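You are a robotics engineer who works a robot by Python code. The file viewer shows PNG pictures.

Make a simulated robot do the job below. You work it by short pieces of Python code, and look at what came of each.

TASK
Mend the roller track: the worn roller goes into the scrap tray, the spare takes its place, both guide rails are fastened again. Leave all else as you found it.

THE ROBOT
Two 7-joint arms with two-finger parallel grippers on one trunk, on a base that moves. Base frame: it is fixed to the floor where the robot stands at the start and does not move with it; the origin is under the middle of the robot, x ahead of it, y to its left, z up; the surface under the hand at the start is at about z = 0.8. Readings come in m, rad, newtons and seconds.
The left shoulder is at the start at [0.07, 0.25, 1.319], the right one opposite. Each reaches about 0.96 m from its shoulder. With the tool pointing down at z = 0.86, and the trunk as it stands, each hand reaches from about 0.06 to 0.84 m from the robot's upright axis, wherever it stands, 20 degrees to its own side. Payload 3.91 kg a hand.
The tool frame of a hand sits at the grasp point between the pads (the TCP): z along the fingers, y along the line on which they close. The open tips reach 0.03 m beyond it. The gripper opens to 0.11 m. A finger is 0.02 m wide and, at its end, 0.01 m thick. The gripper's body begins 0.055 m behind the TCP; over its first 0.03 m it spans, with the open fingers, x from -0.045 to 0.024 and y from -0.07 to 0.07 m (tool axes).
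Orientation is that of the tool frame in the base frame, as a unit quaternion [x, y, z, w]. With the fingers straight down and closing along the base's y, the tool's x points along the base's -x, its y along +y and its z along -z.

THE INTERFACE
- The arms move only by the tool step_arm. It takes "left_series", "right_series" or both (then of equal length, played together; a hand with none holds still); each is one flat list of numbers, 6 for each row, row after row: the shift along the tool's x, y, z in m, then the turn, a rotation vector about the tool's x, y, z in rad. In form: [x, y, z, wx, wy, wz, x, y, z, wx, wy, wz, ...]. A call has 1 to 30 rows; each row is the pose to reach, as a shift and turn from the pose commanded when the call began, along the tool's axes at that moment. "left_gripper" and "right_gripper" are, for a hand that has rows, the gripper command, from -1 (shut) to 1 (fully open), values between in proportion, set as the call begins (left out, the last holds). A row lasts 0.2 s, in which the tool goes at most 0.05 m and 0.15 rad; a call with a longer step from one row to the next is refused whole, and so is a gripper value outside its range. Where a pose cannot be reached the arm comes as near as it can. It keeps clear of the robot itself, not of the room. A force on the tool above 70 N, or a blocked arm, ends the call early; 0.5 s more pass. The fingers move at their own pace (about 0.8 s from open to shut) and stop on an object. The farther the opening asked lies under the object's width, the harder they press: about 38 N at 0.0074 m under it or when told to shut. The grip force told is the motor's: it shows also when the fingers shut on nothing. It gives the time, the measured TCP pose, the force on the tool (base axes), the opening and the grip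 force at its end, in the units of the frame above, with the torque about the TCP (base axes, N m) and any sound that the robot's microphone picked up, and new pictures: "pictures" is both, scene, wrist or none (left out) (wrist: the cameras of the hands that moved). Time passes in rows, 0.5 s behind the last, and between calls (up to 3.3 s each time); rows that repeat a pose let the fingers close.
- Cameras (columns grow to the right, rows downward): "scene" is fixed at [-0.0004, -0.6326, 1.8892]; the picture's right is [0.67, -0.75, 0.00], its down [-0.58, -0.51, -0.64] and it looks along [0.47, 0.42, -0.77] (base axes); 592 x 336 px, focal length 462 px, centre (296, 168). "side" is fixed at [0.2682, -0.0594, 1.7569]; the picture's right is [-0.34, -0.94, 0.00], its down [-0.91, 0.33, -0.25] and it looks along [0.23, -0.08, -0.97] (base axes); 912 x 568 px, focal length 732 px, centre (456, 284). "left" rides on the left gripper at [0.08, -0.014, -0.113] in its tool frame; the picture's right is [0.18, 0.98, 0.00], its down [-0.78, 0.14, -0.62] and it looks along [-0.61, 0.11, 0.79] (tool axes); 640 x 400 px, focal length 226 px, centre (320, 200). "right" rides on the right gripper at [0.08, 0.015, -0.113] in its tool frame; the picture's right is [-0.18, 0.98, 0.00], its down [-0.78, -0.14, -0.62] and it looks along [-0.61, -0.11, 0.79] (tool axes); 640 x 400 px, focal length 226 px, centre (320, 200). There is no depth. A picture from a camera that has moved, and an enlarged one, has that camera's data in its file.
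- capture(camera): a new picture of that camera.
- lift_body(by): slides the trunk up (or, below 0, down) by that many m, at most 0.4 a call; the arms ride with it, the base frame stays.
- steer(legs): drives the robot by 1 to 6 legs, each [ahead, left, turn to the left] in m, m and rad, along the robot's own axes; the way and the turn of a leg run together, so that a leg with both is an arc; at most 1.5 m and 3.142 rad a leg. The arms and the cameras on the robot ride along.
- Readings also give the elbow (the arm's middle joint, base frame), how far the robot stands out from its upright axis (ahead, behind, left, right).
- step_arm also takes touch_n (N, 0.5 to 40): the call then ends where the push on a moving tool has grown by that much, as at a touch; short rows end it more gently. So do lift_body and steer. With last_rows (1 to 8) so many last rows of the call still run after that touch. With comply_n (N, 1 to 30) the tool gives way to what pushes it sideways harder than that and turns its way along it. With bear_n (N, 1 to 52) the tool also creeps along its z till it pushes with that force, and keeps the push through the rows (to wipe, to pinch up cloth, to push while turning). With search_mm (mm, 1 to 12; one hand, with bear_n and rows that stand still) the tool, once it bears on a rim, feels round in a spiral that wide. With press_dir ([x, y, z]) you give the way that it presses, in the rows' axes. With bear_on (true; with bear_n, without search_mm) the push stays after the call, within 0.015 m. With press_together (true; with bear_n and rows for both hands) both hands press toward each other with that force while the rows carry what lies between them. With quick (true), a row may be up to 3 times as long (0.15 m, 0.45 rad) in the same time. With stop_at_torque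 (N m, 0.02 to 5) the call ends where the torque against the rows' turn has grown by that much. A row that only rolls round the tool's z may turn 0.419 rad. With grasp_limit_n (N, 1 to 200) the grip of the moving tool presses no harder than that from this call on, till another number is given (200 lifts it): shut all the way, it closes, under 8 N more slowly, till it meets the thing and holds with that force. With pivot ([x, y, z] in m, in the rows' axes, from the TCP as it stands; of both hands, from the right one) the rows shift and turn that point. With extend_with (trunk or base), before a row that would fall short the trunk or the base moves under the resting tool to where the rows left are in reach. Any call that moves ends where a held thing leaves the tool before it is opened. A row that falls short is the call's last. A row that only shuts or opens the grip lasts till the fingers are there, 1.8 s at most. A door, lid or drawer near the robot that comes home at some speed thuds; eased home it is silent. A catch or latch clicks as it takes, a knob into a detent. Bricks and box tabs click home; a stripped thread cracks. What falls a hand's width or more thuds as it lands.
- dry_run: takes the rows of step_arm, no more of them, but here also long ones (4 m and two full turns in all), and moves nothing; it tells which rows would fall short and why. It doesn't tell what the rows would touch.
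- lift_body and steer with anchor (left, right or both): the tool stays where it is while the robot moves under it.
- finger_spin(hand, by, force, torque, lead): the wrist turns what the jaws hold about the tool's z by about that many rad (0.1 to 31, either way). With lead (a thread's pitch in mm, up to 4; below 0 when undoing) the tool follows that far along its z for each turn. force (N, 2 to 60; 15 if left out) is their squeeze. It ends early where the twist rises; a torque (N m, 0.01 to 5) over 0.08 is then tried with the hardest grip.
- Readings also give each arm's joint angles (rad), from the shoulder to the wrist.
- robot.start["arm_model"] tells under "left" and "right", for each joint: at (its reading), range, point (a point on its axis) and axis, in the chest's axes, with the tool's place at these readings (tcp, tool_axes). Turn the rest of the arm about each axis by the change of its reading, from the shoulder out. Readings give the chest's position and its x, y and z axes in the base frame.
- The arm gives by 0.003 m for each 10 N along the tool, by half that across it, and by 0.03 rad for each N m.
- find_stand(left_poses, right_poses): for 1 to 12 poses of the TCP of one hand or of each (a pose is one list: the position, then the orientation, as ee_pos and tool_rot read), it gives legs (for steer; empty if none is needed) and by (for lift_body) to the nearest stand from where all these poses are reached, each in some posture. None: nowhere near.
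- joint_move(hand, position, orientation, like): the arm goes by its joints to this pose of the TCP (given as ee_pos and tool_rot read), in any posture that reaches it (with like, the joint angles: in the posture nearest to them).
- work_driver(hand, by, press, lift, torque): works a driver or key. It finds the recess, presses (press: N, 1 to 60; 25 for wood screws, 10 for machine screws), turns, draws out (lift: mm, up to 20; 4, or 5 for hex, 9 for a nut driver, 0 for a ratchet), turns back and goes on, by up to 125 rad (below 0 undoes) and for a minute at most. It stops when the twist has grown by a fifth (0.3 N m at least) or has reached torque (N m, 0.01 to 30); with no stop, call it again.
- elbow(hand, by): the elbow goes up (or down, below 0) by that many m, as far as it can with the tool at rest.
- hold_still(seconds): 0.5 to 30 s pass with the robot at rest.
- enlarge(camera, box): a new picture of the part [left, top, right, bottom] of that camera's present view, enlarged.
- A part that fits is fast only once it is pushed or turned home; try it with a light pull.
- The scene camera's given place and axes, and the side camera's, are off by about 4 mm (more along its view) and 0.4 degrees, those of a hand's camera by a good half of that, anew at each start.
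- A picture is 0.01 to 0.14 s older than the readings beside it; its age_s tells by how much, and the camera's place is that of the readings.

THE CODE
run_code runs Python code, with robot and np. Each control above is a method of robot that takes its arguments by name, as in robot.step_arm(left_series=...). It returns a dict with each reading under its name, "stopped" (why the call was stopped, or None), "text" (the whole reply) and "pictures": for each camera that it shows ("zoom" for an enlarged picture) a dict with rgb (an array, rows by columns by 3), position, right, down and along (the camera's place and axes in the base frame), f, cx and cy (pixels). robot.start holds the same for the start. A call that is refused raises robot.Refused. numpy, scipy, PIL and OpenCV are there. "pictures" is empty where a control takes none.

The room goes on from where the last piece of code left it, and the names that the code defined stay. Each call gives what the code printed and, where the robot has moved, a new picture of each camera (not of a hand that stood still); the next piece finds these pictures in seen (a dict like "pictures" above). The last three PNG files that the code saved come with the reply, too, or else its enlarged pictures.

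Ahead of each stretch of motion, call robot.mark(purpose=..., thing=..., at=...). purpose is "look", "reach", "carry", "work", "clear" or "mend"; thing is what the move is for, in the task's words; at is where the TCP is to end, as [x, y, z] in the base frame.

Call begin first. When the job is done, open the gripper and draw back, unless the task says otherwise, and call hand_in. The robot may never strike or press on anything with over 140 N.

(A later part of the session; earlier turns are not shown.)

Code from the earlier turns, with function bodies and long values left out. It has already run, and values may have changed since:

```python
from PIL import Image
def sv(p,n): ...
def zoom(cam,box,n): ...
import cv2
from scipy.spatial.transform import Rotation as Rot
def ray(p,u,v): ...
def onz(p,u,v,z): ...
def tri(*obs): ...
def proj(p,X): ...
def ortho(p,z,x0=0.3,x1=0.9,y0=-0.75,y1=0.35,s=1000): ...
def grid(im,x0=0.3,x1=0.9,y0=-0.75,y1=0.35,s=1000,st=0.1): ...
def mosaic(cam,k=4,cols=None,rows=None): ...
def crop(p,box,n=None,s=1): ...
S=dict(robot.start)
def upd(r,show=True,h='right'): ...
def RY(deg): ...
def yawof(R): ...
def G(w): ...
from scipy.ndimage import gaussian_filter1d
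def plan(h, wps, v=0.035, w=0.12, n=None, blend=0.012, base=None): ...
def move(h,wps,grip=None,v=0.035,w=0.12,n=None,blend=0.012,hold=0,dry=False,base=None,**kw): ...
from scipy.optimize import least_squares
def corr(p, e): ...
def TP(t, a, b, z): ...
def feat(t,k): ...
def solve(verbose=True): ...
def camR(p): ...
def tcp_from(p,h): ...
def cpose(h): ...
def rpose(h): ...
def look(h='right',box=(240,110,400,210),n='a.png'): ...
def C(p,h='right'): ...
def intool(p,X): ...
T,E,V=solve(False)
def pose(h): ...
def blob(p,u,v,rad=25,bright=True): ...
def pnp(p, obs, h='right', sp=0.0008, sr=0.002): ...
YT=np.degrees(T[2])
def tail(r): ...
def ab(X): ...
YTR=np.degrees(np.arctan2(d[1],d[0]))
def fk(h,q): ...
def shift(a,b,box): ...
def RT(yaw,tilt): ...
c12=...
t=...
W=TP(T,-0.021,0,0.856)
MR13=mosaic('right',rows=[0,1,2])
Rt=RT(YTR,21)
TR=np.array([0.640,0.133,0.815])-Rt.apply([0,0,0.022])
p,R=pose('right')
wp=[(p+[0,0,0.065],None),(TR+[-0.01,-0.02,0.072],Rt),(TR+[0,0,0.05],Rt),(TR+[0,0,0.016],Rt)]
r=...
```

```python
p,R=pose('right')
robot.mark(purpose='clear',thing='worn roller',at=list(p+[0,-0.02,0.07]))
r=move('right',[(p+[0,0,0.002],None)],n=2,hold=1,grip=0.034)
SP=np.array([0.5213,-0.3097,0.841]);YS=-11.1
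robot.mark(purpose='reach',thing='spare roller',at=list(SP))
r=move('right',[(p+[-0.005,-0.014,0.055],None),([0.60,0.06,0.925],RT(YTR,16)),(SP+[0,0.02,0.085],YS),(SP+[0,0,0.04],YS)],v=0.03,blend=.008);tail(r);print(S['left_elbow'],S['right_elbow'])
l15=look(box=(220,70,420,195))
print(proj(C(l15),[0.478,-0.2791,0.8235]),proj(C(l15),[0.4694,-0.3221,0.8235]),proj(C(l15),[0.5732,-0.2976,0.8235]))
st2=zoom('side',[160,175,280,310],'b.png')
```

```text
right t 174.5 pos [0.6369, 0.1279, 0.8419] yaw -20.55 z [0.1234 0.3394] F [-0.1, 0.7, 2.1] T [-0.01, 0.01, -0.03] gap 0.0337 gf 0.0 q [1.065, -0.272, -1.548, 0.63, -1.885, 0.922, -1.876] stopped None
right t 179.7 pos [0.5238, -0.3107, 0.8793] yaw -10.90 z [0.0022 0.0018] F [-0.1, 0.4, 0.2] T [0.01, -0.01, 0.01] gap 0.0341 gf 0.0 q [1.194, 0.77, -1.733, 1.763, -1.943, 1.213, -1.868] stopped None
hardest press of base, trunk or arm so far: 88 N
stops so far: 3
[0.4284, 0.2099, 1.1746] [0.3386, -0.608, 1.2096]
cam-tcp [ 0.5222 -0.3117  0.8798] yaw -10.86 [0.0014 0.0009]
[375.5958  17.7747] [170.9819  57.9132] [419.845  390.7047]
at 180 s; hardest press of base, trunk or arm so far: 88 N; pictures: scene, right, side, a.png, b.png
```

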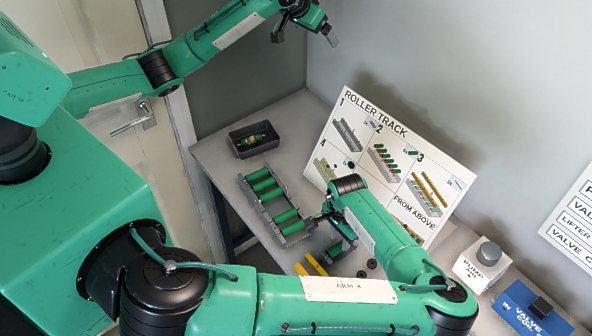

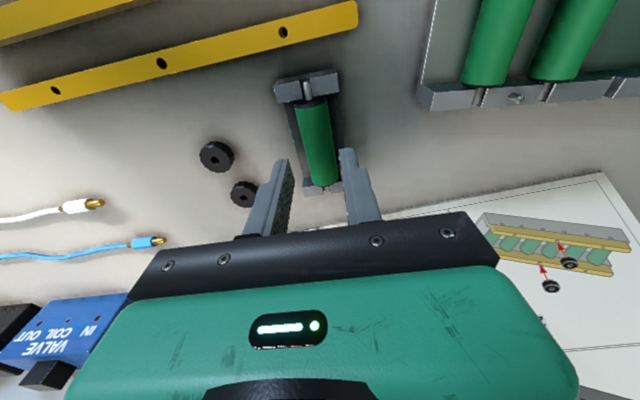

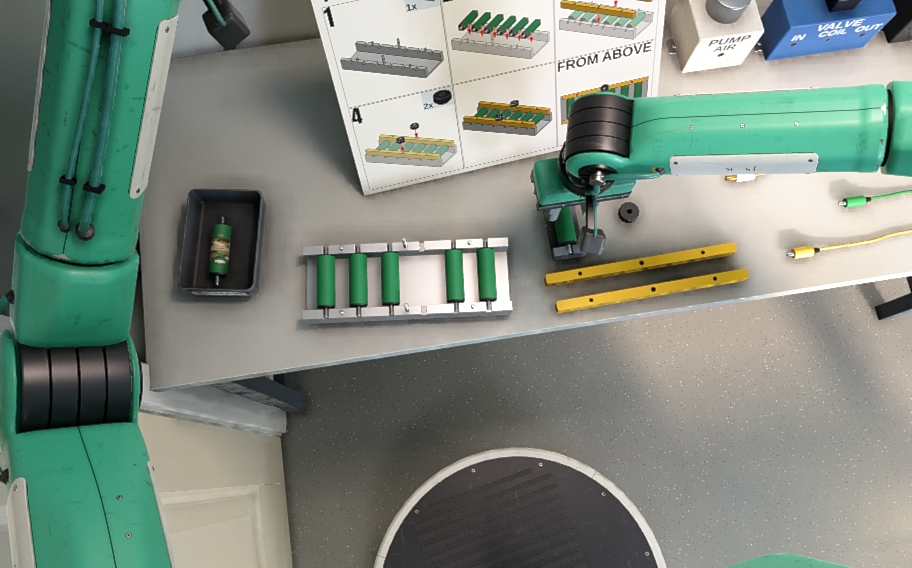

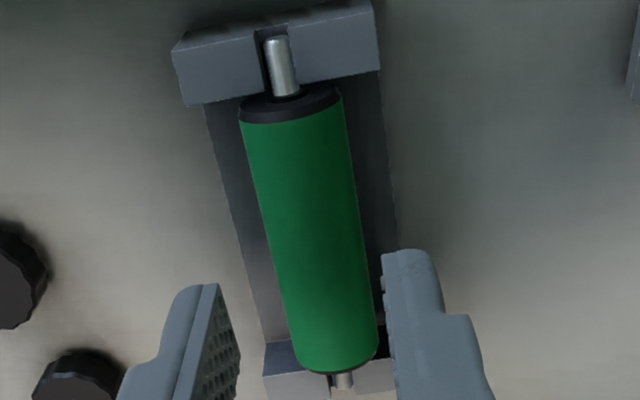

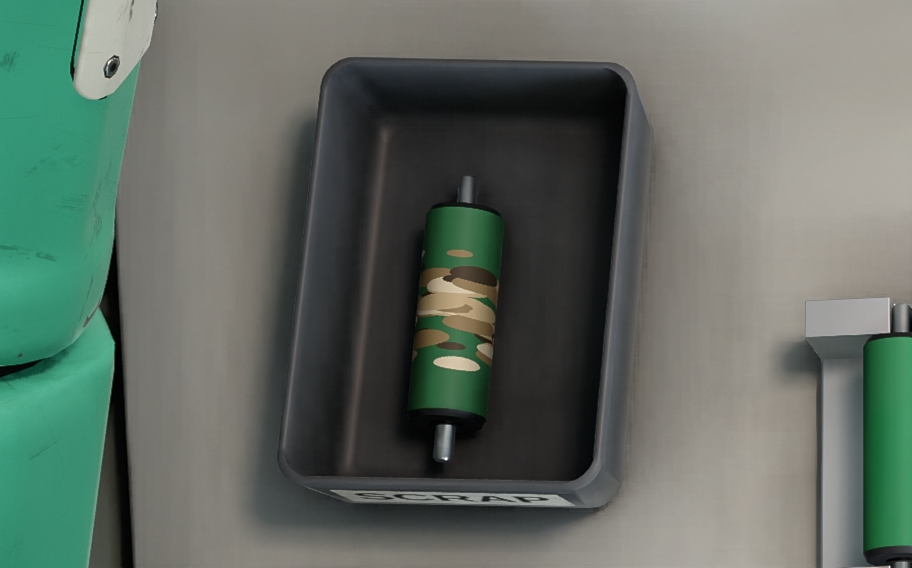

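```python
t,R,fx=pnp(l15,[(l15,[0.478,-0.2791,0.8235],373,10),(l15,[0.4694,-0.3221,0.8235],171,51)],sp=0.0015)
r=move('right',[(SP+[0,0,0.02],YS),(SP,YS)],v=0.01,blend=.004,base=(t,R))
r=upd(robot.step_arm(right_series=[0]*6,right_gripper=-1,grasp_limit_n=20))
robot.mark(purpose='carry',thing='spare roller',at=list(W))
p,R=pose('right')
r=move('right',[(p+[0,0,0.018],None)],v=0.005,touch_n=8)
l16=look(box=(200,60,440,210),n='a.png')
s16=zoom('side',[510,175,630,275],'b.png')
```

```text
pnp [ 0.5232 -0.3118  0.8822] yaw -10.92 [0.0014 0.0011] e [ 0.001  -0.0001  0.0023  0.0001  0.0001 -0.001 ] res [ 0.6  0.6 -0.6 -0.5]
right t 181.4 pos [0.5206, -0.3098, 0.8377] yaw -11.14 z [-0.0018  0.0022] F [-0.8, 0.0, -1.0] T [-0.02, -0.01, 0.03] gap 0.0341 gf 0.1 q [1.134, 0.733, -1.751, 1.689, -1.983, 1.155, -1.871] stopped None
right t 182.5 pos [0.5205, -0.3101, 0.8378] yaw -11.14 z [-0.002   0.0002] F [-0.3, 0.7, 0.9] T [-0.04, 0.04, 0.01] gap 0.0227 gf 17.5 q [1.134, 0.733, -1.751, 1.689, -1.983, 1.157, -1.871] stopped None
right t 184.1 pos [0.5199, -0.3082, 0.8564] yaw -11.14 z [0. 0.] F [-0.3, -0.1, -0.7] T [-0.01, -0.01, -0.01] gap 0.0227 gf 18.5 q [1.157, 0.749, -1.74, 1.726, -1.969, 1.185, -1.861] stopped None
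cam-tcp [ 0.5212 -0.3087  0.855 ] yaw -11.28 [0.0012 0.0011]
at 184 s; hardest press of base, trunk or arm so far: 88 N; pictures: scene, right, side, a.png, b.png
```

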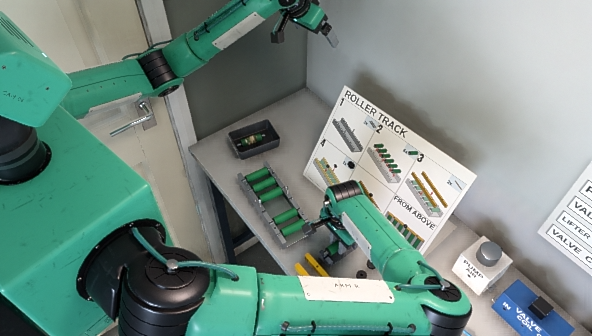

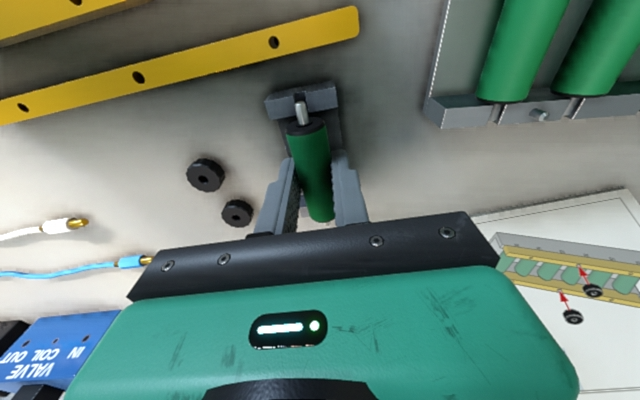

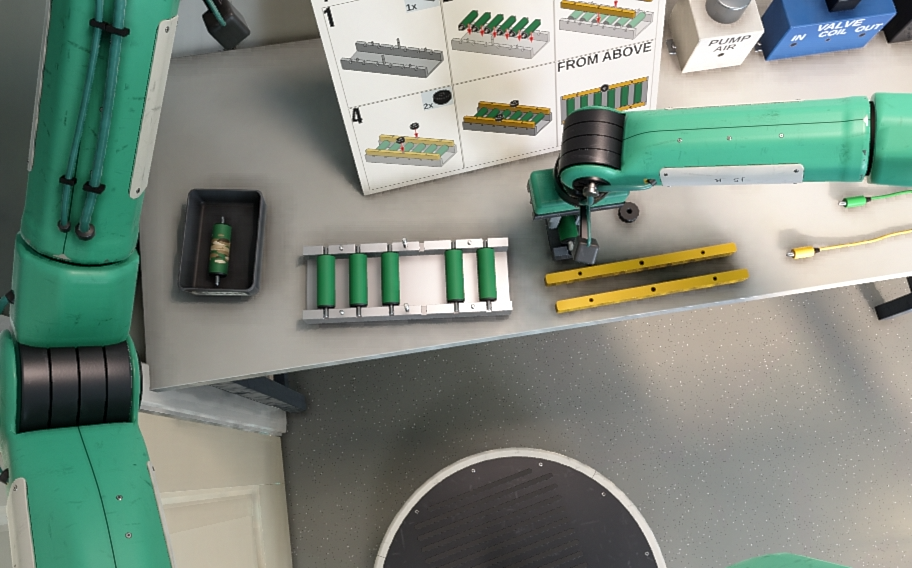

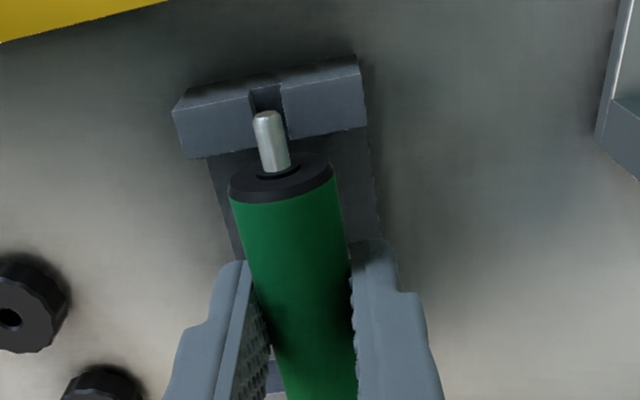

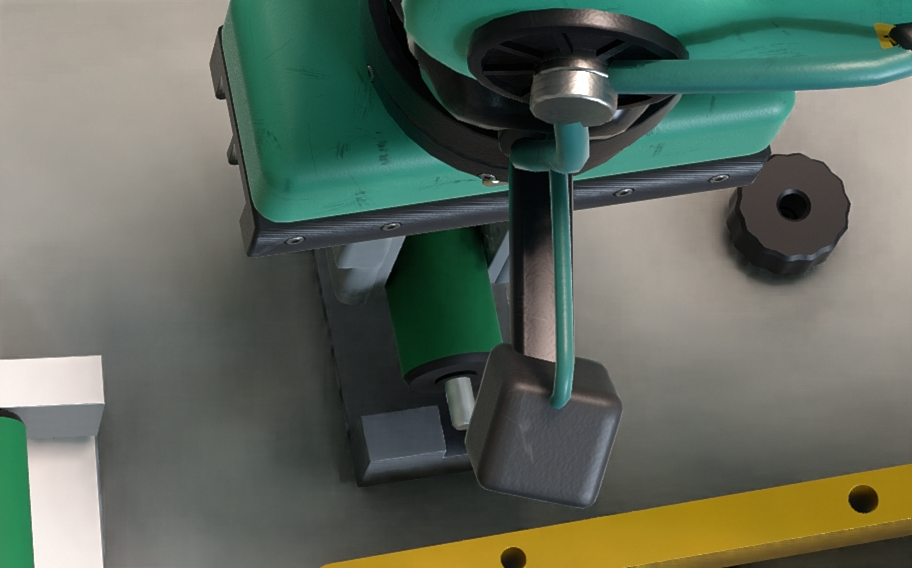

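```python
p,R=pose('right')
r=move('right',[([p[0],p[1]+.01,0.905],None),(W+[0,-0.005,0.055],YT),(W+[-0.001,0,0.022],YT)],v=0.03,blend=.007);print(S['left_elbow'])
MR17=mosaic('right',rows=[0,1,2]);c17=crop(MR17,[700,200,2100,950],'a.png')
for k in('studN','pinNL','pinNR','pinFL'): print(k,proj(C(c17),feat(T,k)))
e13=crop(MR13,[1080,350,1440,930],None,2);e17=crop(MR17,[1080,350,1440,930],None,2)
Image.fromarray(np.concatenate([e13['rgb'],e17['rgb']],1)).save('b.png')
c13=crop(MR13,[700,200,2100,950],'c.png')
```

```text
right t 187.5 pos [0.5087, -0.1038, 0.8796] yaw -16.91 z [-0.0059  0.0009] F [0.5, -0.2, -1.1] T [-0.02, 0.01, 0.0] gap 0.0227 gf 18.2 q [1.157, 0.325, -1.698, 1.616, -1.984, 1.34, -1.478] stopped None
[0.4284, 0.2099, 1.1746]
studN [648.3427 221.8893]
pinNL [1226.2934   70.6996]
pinNR [128.6386 280.2318]
pinFL [1116.1272  557.8528]
at 188 s; hardest press of base, trunk or arm so far: 88 N; pictures: scene, right, side, a.png, b.png, c.png
```

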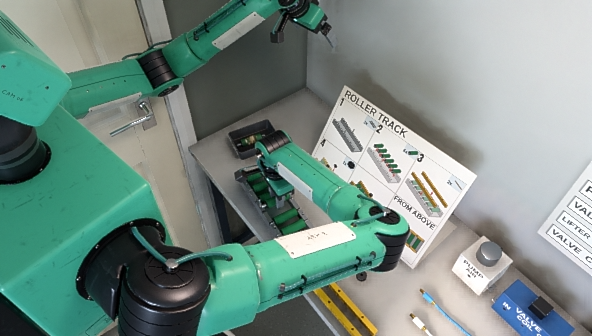

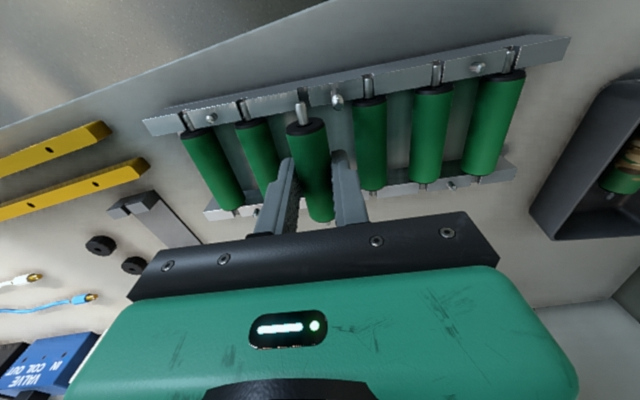

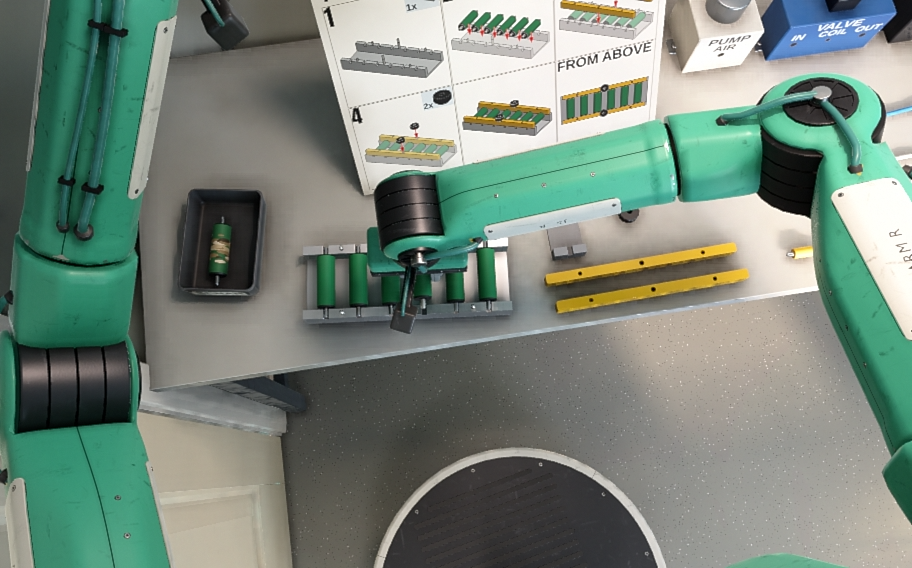

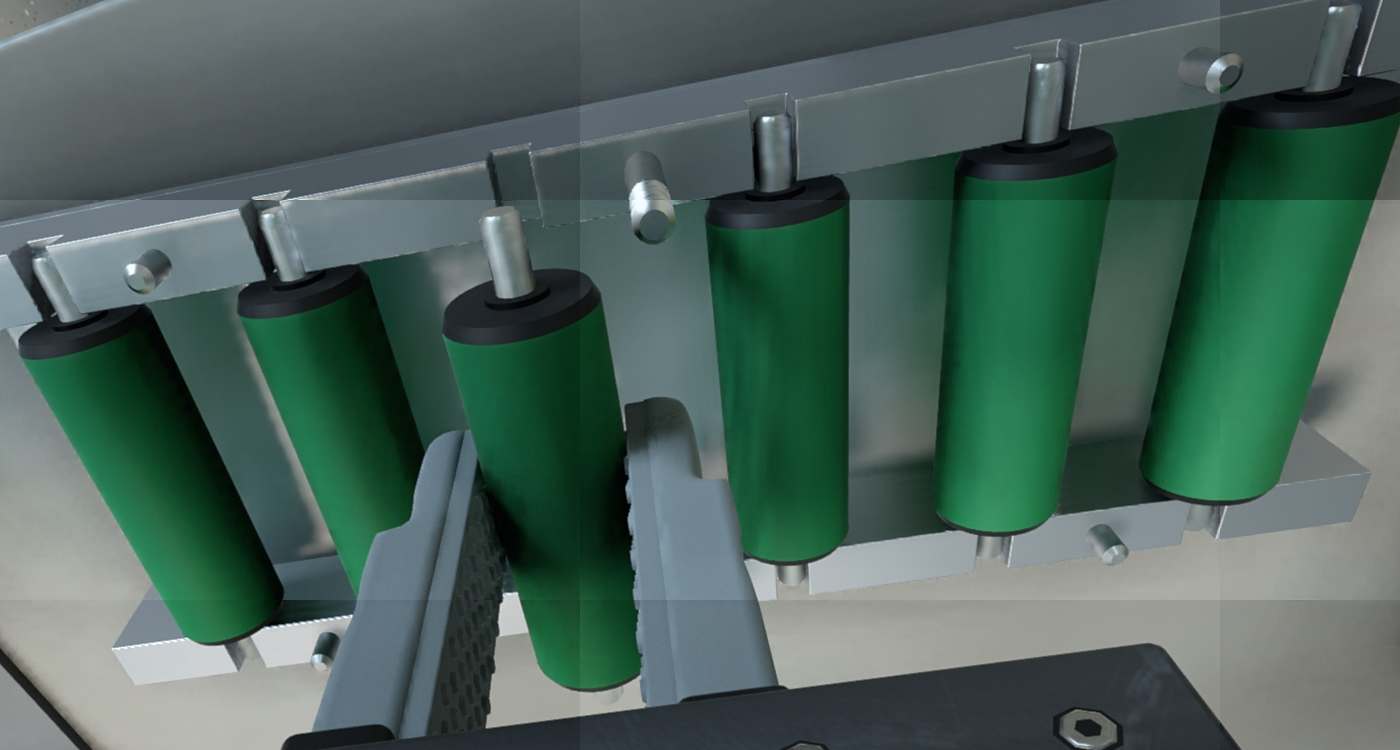

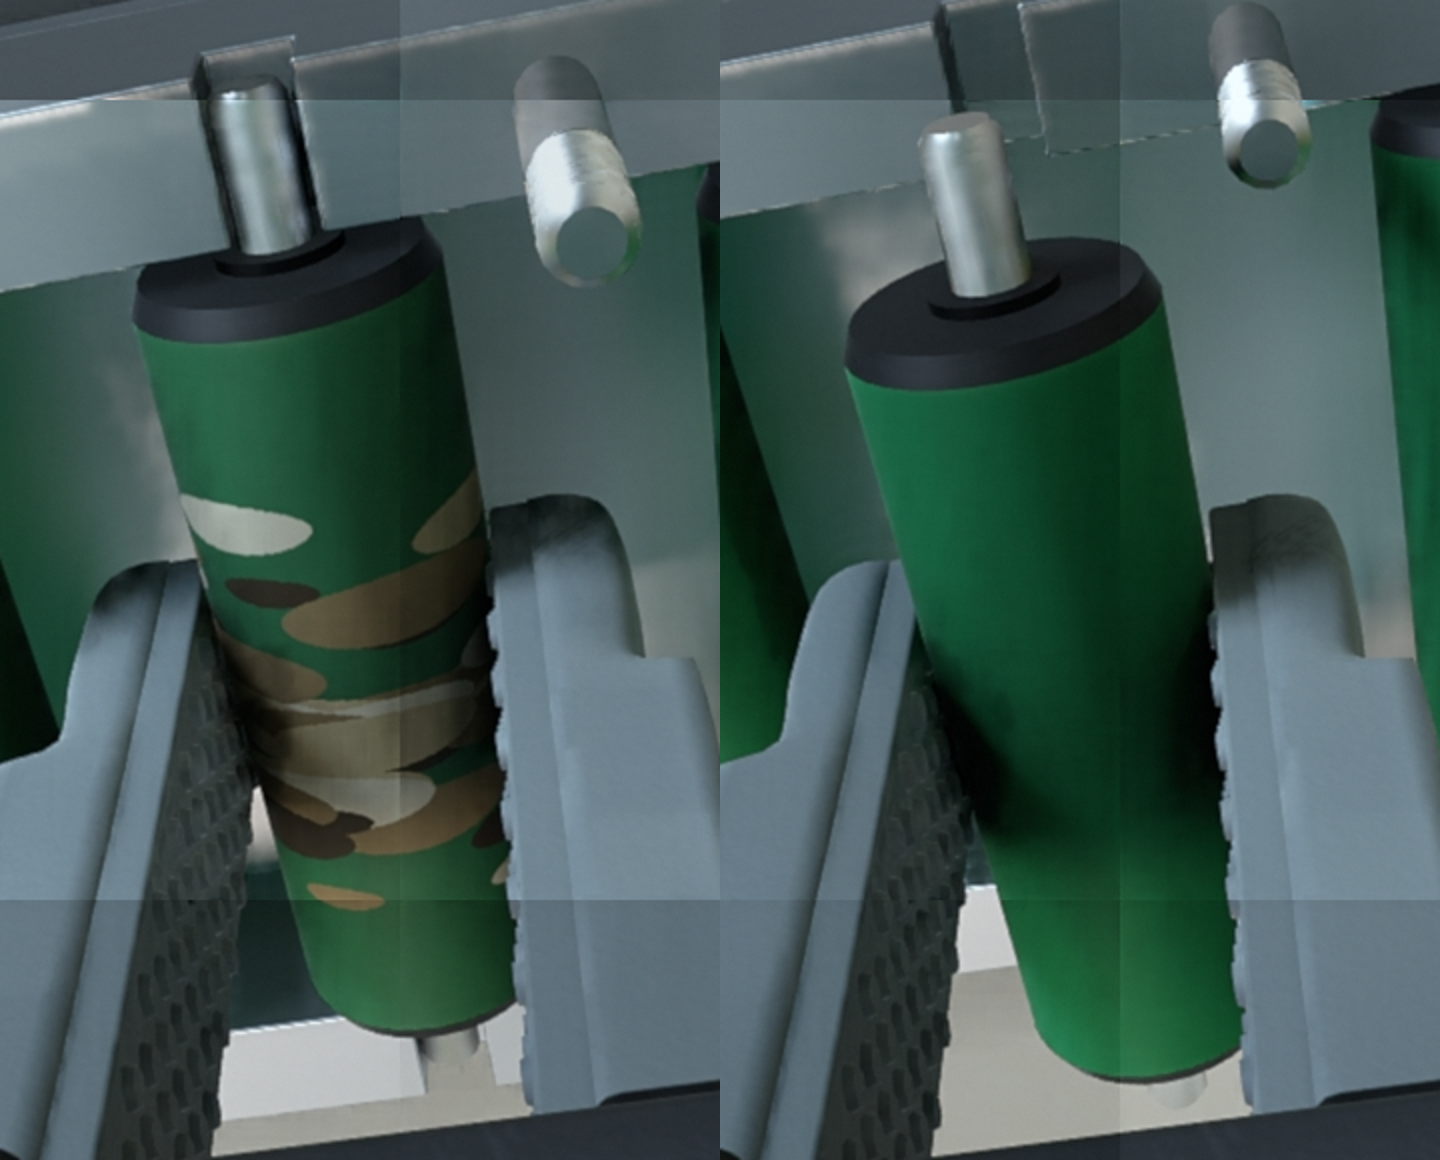

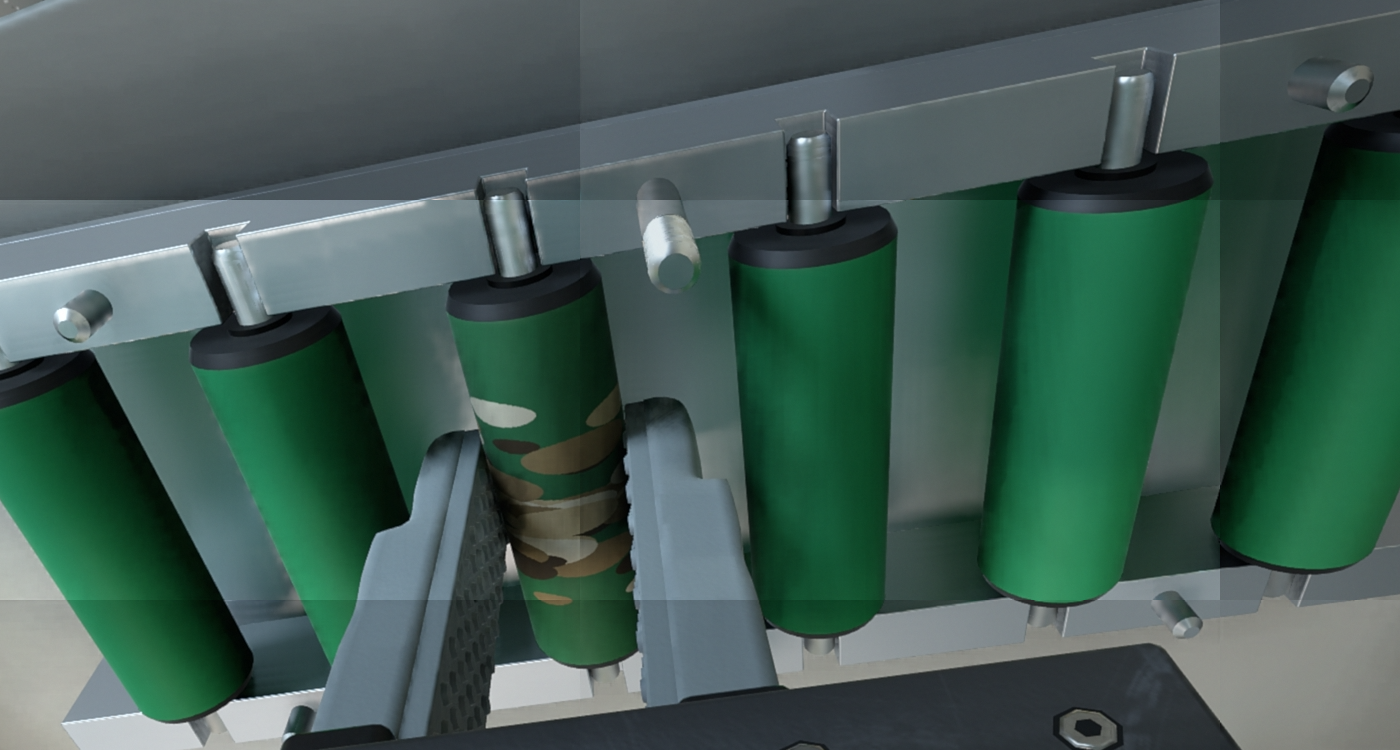

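```python
t17,R17,fx17=pnp(c17,[(c17,'studN',653.5,224.5),(c17,'pinNL',1229,75.5),(c17,'pinNR',133,278.5),(c17,'pinFL',1116.5,556)],sp=0.002,sr=0.003)
t13,R13,fx13=pnp(c13,[(c13,'studN',675.5,271.5),(c13,'pinNL',1357.5,91),(c13,'pinNR',65,324),(c13,'pinFL',1187.5,629)],sp=0.002,sr=0.003)
def greenness(p):
    a=p['rgb'].astype(float);return cv2.GaussianBlur((a[...,1]-(a[...,0]+a[...,2])/2),(0,0),1.2)
def edge(g,u,v,du,dv,n=14):
    from scipy.ndimage import map_coordinates
    s=np.arange(-n,n+.01,.25);pr=map_coordinates(g,[v-.5+dv*s,u-.5+du*s],order=1);d=np.abs(np.gradient(gaussian_filter1d(pr,3)));i=np.argmax(d);return u+du*s[i],v+dv*s[i]
def pts(p,near,far,side):
    g=greenness(p);return [edge(g,*x,0,1) for x in near],[edge(g,*x,0,1) for x in far],[edge(g,*x,1,0) for x in side]
A13=pts(e13,[(150,331),(170,338),(220,343),(300,333),(380,307),(425,281)],[(340,1012),(370,1026),(410,1031),(450,1028),(490,1015)],[(141,345),(165,435),(448,290),(465,400),(297,930),(310,980)])
A17=pts(e17,[(140,379),(160,386),(210,391),(300,377),(380,348),(425,321)],[(340,1060),(370,1073),(415,1078),(460,1073),(500,1058)],[(134,395),(160,490),(448,330),(465,430),(296,960),(310,1010)])
print(np.round(A13[0]+A13[1]+A13[2],1).tolist(),np.round(A17[0]+A17[1]+A17[2],1).tolist())
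def rres(q,A,cen,ax,rad,L):
    out=[]
    for pl,sg in((A[0],-1),(A[1],1)):
        c0=cen+sg*L*ax
        for u,v in pl:
            o,d=ray(q,u,v);x=o+d*((c0-o)@ax)/(d@ax);out.append((np.linalg.norm(x-c0)-rad)*abs(d@ax))
    for u,v in A[2]:
        o,d=ray(q,u,v);n=np.cross(d,ax);n/=np.linalg.norm(n);out.append(abs((cen-o)@n)-rad)
    return np.array(out)/5e-5
def rax(x):
    a=TP(T,x[3],1,x[4])-TP(T,0,0,0);return TP(T,*x[:3]),a/np.linalg.norm(a)
q13,q17=fx13(e13),fx17(e17)
f=lambda x:np.r_[rres(q13,A13,*rax(x[:5]),x[10],x[11]),rres(q17,A17,*rax(x[5:10]),x[10],x[11]),(x[2]-.833)/.0005,x[4]/.003,x[9]/.01]
s=least_squares(f,[-.021,0,.833,0,0,-.021,0,.86,0,0,.012,.033],x_scale=1e-3);print(s.x,np.round(s.fun,1));print(np.sqrt(np.diag(np.linalg.inv(s.jac.T@s.jac))))
XR=s.x
```

```text
pnp [ 0.5068 -0.1029  0.8796] yaw -16.73 [0.0003 0.0006] e [-0.0006 -0.0004  0.0006 -0.0013 -0.0051  0.0032] res [ 0.2 -0.9 -0.2 -1.4  0.7  1.  -0.9  2.1]
pnp [ 0.5082 -0.1044  0.8549] yaw -16.64 [0.0011 0.0012] e [-0.0002 -0.0003 -0.0001 -0.0012 -0.0054  0.0052] res [-0.1 -1.1 -0.1 -0.6  0.5  1.1 -0.4  1.3]
[[150.0, 334.8], [170.0, 340.8], [220.0, 344.0], [300.0, 332.0], [380.0, 306.5], [425.0, 279.2], [340.0, 1013.2], [370.0, 1025.8], [410.0, 1030.2], [450.0, 1025.5], [490.0, 1011.2], [139.2, 345.0], [163.8, 435.0], [441.2, 290.0], [456.0, 400.0], [299.0, 930.0], [311.8, 980.0]] [[140.0, 379.5], [160.0, 386.2], [210.0, 391.0], [300.0, 377.8], [380.0, 350.5], [425.0, 321.0], [340.0, 1056.2], [370.0, 1071.2], [415.0, 1077.2], [460.0, 1071.0], [500.0, 1055.5], [132.5, 395.0], [160.5, 490.0], [448.5, 330.0], [464.8, 430.0], [298.0, 960.0], [311.2, 1010.0]]
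[-0.0214 -0.0008  0.8331  0.0023  0.0037 -0.0199 -0.003   0.8652  0.0039 -0.0291  0.0114  0.0326] [-0.5 -0.6 -0.4 -1.3  1.   2.3 -1.4 -1.2 -0.5  0.8  2.  -0.1 -0.   1.3 -3.8 -0.5  1.1  1.1  0.8  0.3 -1.6  0.4  1.1 -0.   0.1 -0.5 -0.6  0.5  0.6
  0.1  0.9  0.  -1.1  1.2  0.2  1.2 -2.9]
[0.0001 0.0003 0.0005 0.0009 0.0028 0.0001 0.0003 0.0005 0.001  0.0039 0.     0.0001]
at 188 s; hardest press of base, trunk or arm so far: 88 N; pictures: none, as the robot has not moved
```

```python
def edge3(p,u,v,du,dv,n=8):
    from scipy.ndimage import map_coordinates
    a=cv2.GaussianBlur(p['rgb'].astype(float),(0,0),1.0);s=np.arange(-n,n+.01,.25)
    d=sum(np.gradient(gaussian_filter1d(map_coordinates(a[...,k],[v-.5+dv*s,u-.5+du*s],order=1),3))**2 for k in range(3));i=np.argmax(d);return u+du*s[i],v+dv*s[i]
A13=(A13[0],A13[1],[edge3(e13,*x,1,0) for x in [(141,345),(165,435),(448,290),(465,400),(297,930),(310,980)]])
A17=(A17[0],A17[1],[edge3(e17,*x,1,0) for x in [(134,395),(160,490),(448,330),(465,430),(296,960),(310,1010)]])
print(A13[2],A17[2])
s=least_squares(f,XR,x_scale=1e-3);print(s.x,np.round(s.fun,1));XR=s.x
a=zoom('scene',[235,165,325,245],'a.png');b=zoom('side',[370,250,490,330],'b.png')
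```

```text
[(np.float64(142.25), np.float64(345.0)), (np.float64(164.0), np.float64(435.0)), (np.float64(448.5), np.float64(290.0)), (np.float64(466.0), np.float64(400.0)), (np.float64(297.75), np.float64(930.0)), (np.float64(311.75), np.float64(980.0))] [(np.float64(132.0), np.float64(395.0)), (np.float64(159.5), np.float64(490.0)), (np.float64(449.25), np.float64(330.0)), (np.float64(466.25), np.float64(430.0)), (np.float64(296.75), np.float64(960.0)), (np.float64(311.0), np.float64(1010.0))]
[-0.0211 -0.0009  0.833  -0.0004  0.0025 -0.02   -0.0022  0.8637  0.0075 -0.013   0.0117  0.0326] [ 0.9  1.   0.9 -1.2 -0.6 -0.5 -0.7 -0.3 -0.   0.4  0.5 -2.5  1.1 -0.2 -0.1  0.9 -0.1  0.3  0.1  0.3 -1.   0.5  0.5 -0.5  0.2  0.1 -0.2  0.1  0.1
  0.3  0.2  0.  -0.2  0.3  0.1  0.8 -1.3]
at 188 s; hardest press of base, trunk or arm so far: 88 N; pictures: a.png, b.png
```

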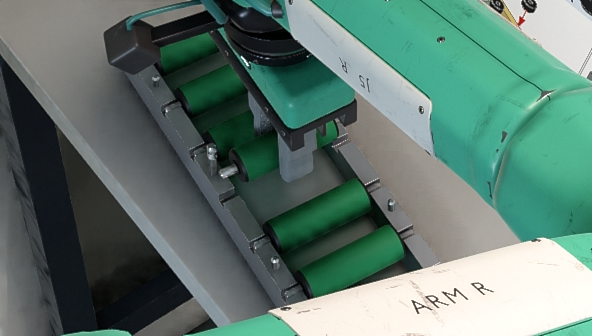

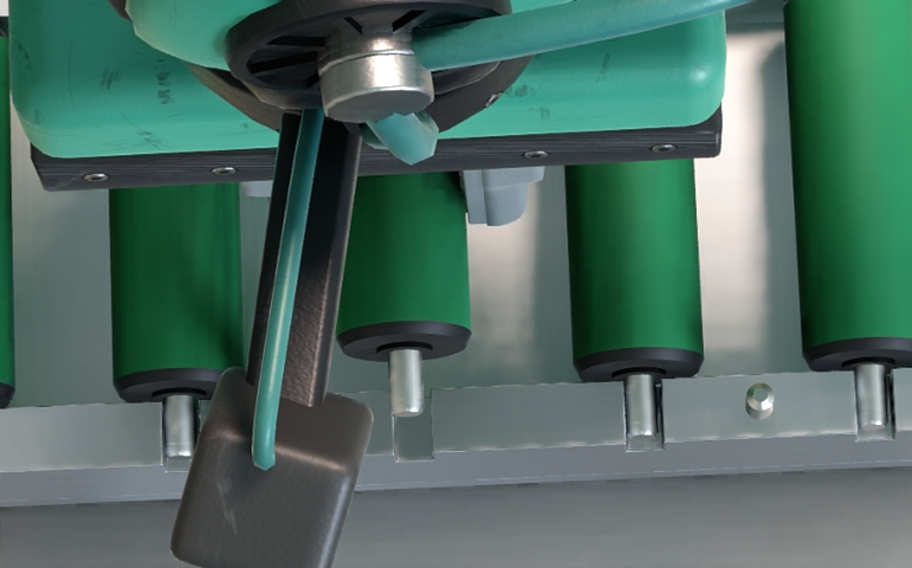

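```python
def dT(a,b,z): return TP(T,a,b,z)-TP(T,0,0,0)
r=move('right',[(t17+dT(-.0011,.0014,-.008),yawof(R17)-.4),(t17+dT(-.0011,.0014,-.021),yawof(R17)-.4)],v=0.005,blend=.002,base=(t17,R17),touch_n=4)
MR18=mosaic('right',rows=[0,1,2]);c18=crop(MR18,[700,200,2100,950],'a.png')
for k in('studN','pinNL','pinNR','pinFL'): print(k,proj(C(c18),feat(T,k)))
b=zoom('side',[370,250,490,330],'b.png')
```

```text
right t 189.4 pos [0.5072, -0.1068, 0.8579] yaw -17.61 z [-0.0009 -0.0059] F [0.2, 0.5, -0.6] T [0.03, -0.01, 0.01] gap 0.0227 gf 18.1 q [1.133, 0.316, -1.717, 1.581, -2.011, 1.314, -1.48] stopped None
studN [677.686  259.3591]
pinNL [1350.9111   73.5814]
pinNR [ 87.8666 321.1264]
pinFL [1191.7542  612.4653]
at 189 s; hardest press of base, trunk or arm so far: 88 N; pictures: scene, right, side, a.png, b.png
```

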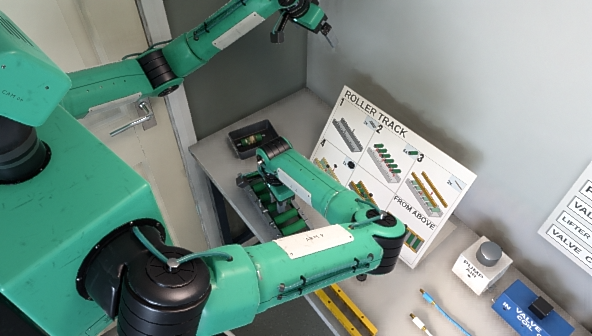

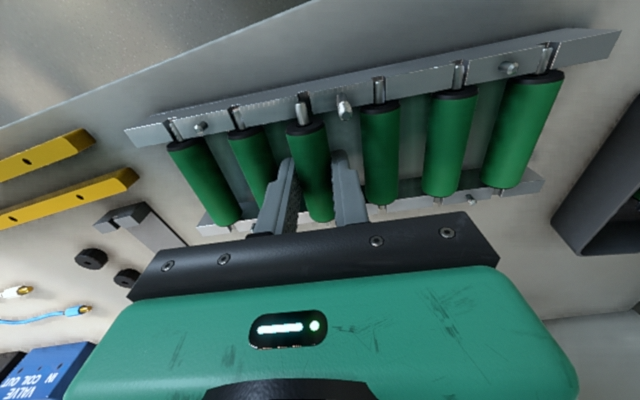

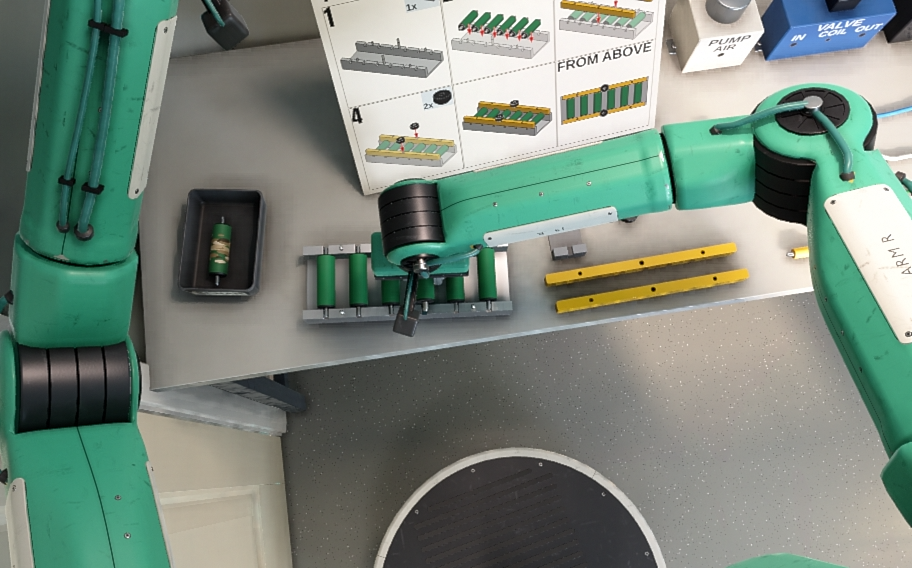

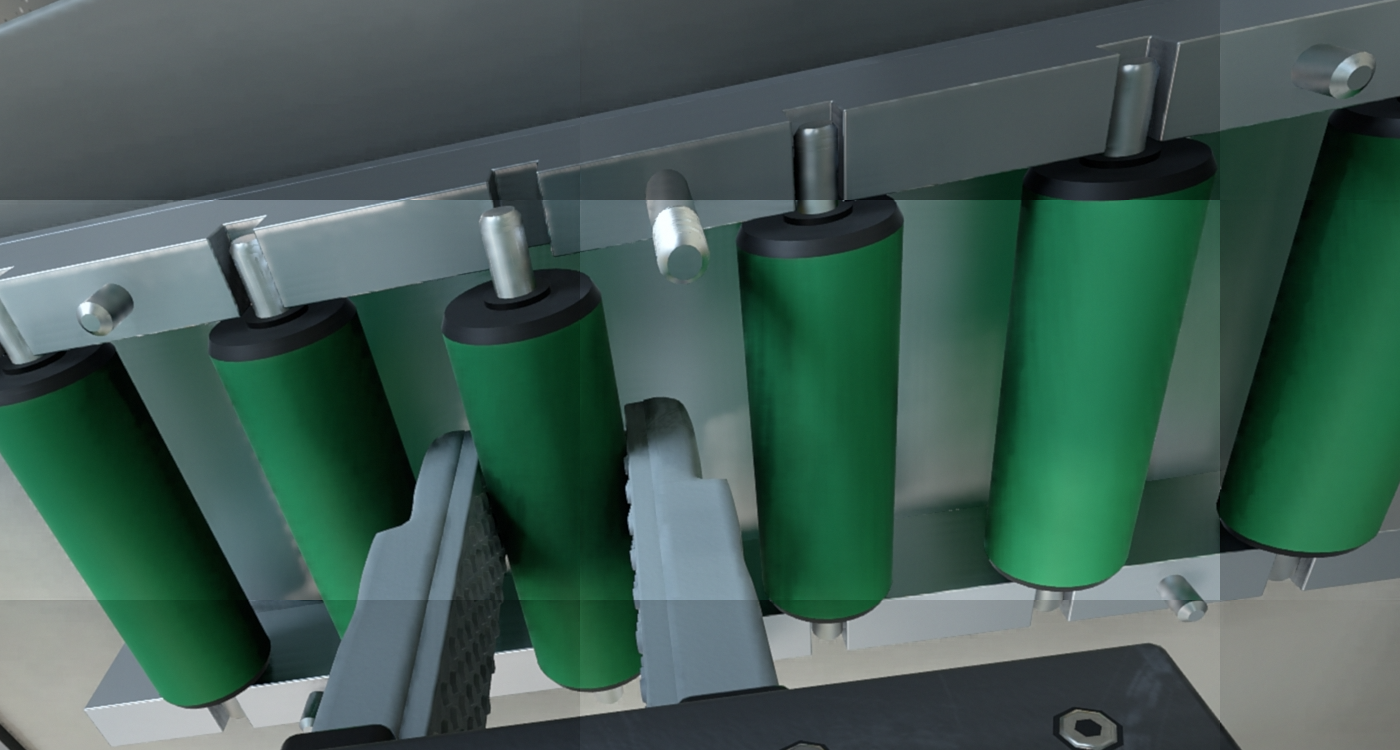

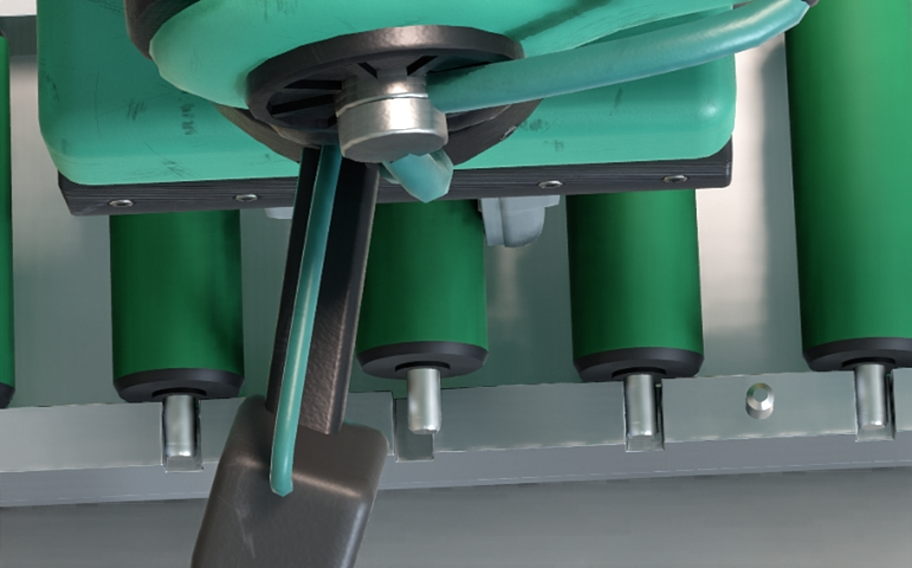

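```python
t18,R18,fx18=pnp(c18,[(c18,'studN',685,262),(c18,'pinNL',1360,77),(c18,'pinNR',90.5,319),(c18,'pinFL',1193.5,612)],sp=0.002,sr=0.003)
cen,ax=rax(XR[5:10]);cT=R17.inv().apply(cen-t17);aT=R17.inv().apply(ax)
cN,cF=[ab(t18+R18.apply(cT+s_*0.043*aT)) for s_ in(-1,1)];print(cN,cF)
mid=(cN+cF)/2;dyaw=-np.degrees((cF[0]-cN[0])/0.086);da=-0.0211-mid[0];db=-0.001-mid[1];print(da,db,dyaw)
Rn=Rot.from_euler('z',dyaw*0.7,degrees=True)*R18
r=move('right',[(t18+dT(da*.85,db*.7,-.002),Rn),(t18+dT(da*.85,db*.7,-.013),Rn)],v=0.002,blend=.001,base=(t18,R18),touch_n=4)
b=zoom('side',[370,250,490,330],'b.png');l19=look(box=(200,60,440,240),n='a.png');a=zoom('scene',[235,165,325,245],'c.png')
```

```text
pnp [ 0.5072 -0.106   0.8585] yaw -17.28 [ 0.0062 -0.0088] e [-0.0003 -0.0006 -0.0001 -0.0023 -0.0068  0.0038] res [ 0.2 -0.9 -0.6 -0.7  0.3  0.7  0.1  1.5]
[-0.0229 -0.0437  0.8428] [-0.0231  0.0423  0.8424]
0.0019071738251129414 -0.00030340431990824503 0.123639559955298
right t 191.4 pos [0.5066, -0.1044, 0.8495] yaw -17.25 z [-0.0012 -0.0079] F [0.2, 0.0, -0.4] T [0.04, 0.05, 0.04] gap 0.0227 gf 18.1 q [1.121, 0.307, -1.723, 1.564, -2.018, 1.302, -1.484] stopped stopped in row 7 (right hand): the force on the tool changed by as much as was asked; the commanded pose now lies on the row's line, as far along as the tool got
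cam-tcp [ 0.5054 -0.1033  0.8493] yaw -17.43 [-0.0004 -0.0041]
at 191 s; hardest press of base, trunk or arm so far: 88 N; pictures: scene, right, side, b.png, a.png, c.png
```

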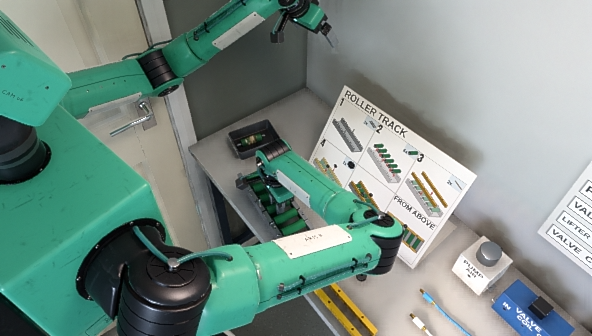

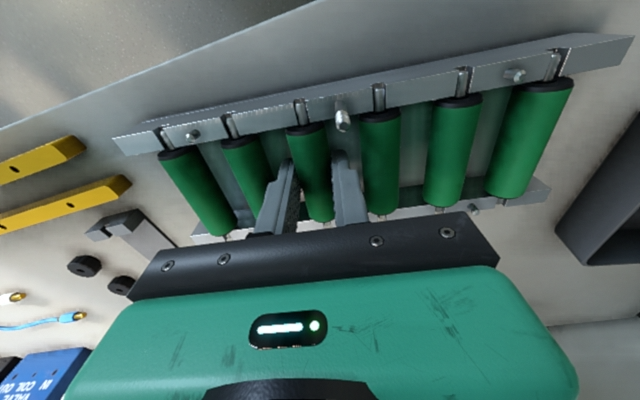

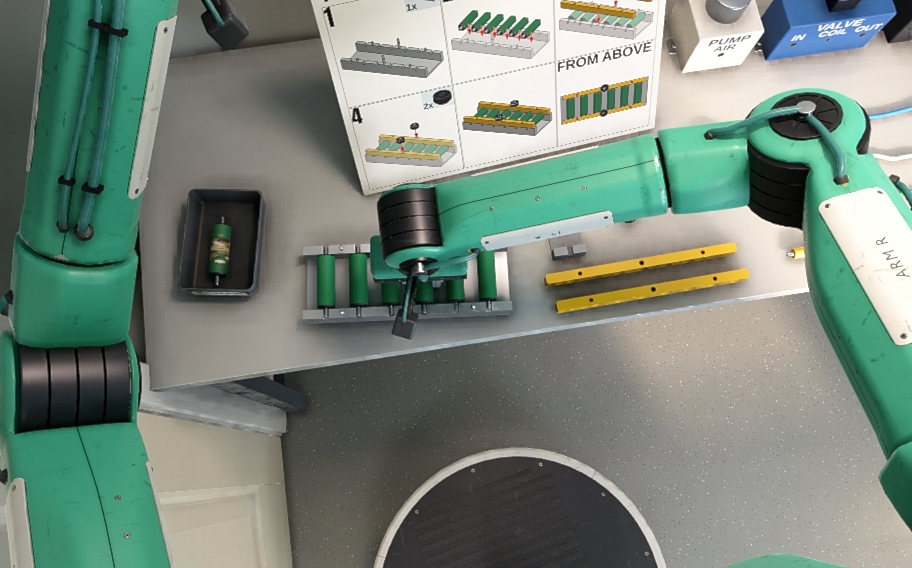

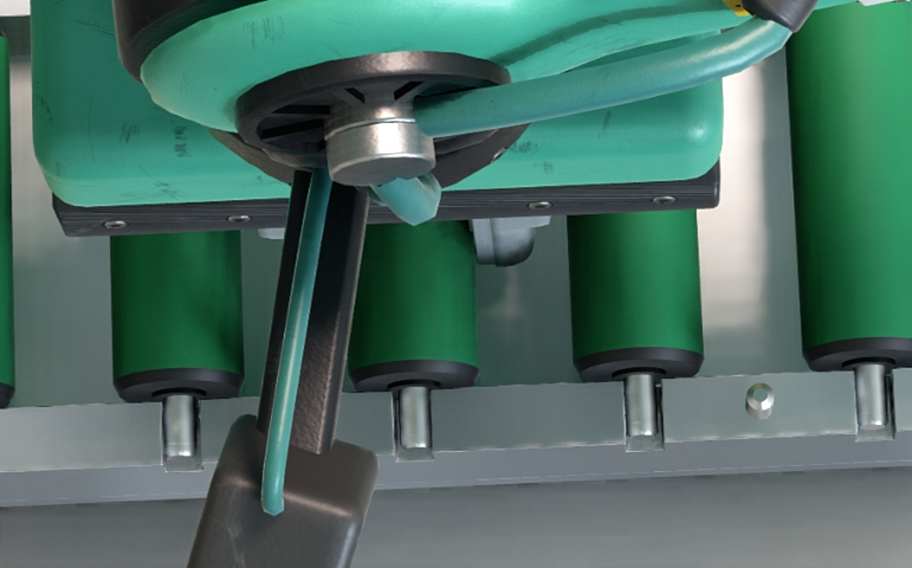

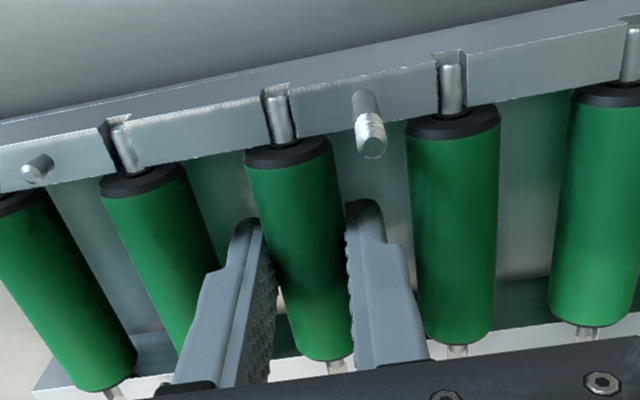

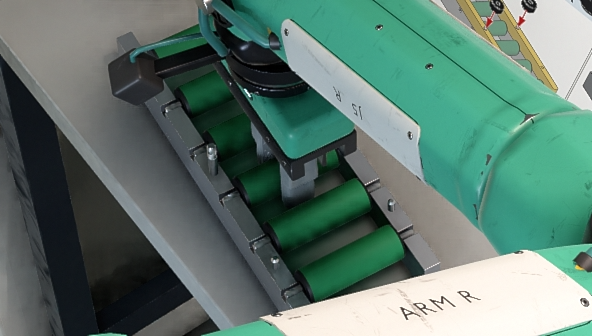

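```python
s20=zoom('side',[535,200,765,330],'a.png')
p,R=pose('right')
robot.mark(purpose='clear',thing='spare roller',at=list(p+[0,0,0.06]))
r=upd(robot.step_arm(right_series=[0]*6,right_gripper=G(0.029)))
G2=np.array([0.4315,-0.3846,0.8365])
robot.mark(purpose='reach',thing='far guide rail',at=list(G2))
r=move('right',[(p+[0,0,0.065],None),(G2+[0.003,0.02,0.065],-97),(G2+[0,0,0.028],-100)],v=0.03,blend=.006);print(S['left_elbow'])
l21=look(box=(160,0,480,200),n='b.png')
s21=zoom('side',[290,210,530,340],'c.png')
```

```text
right t 192.5 pos [0.5067, -0.1046, 0.8498] yaw -17.36 z [0. 0.] F [0.5, -0.2, -0.4] T [-0.02, 0.02, 0.0] gap 0.0286 gf 0.1 q [1.121, 0.309, -1.721, 1.564, -2.018, 1.299, -1.485] stopped None
right t 197.3 pos [0.4304, -0.3836, 0.8648] yaw -100.14 z [0. 0.] F [0.0, -0.9, -0.1] T [0.03, 0.02, 0.0] gap 0.0286 gf 0.1 q [0.925, 1.028, -1.545, 1.99, -2.114, 1.239, -0.342] stopped None
[0.4284, 0.2099, 1.1746]
cam-tcp [ 0.4313 -0.3841  0.8649] yaw -100.08 [ 0.0003 -0.0003]
at 197 s; hardest press of base, trunk or arm so far: 88 N; pictures: scene, right, side, a.png, b.png, c.png
```

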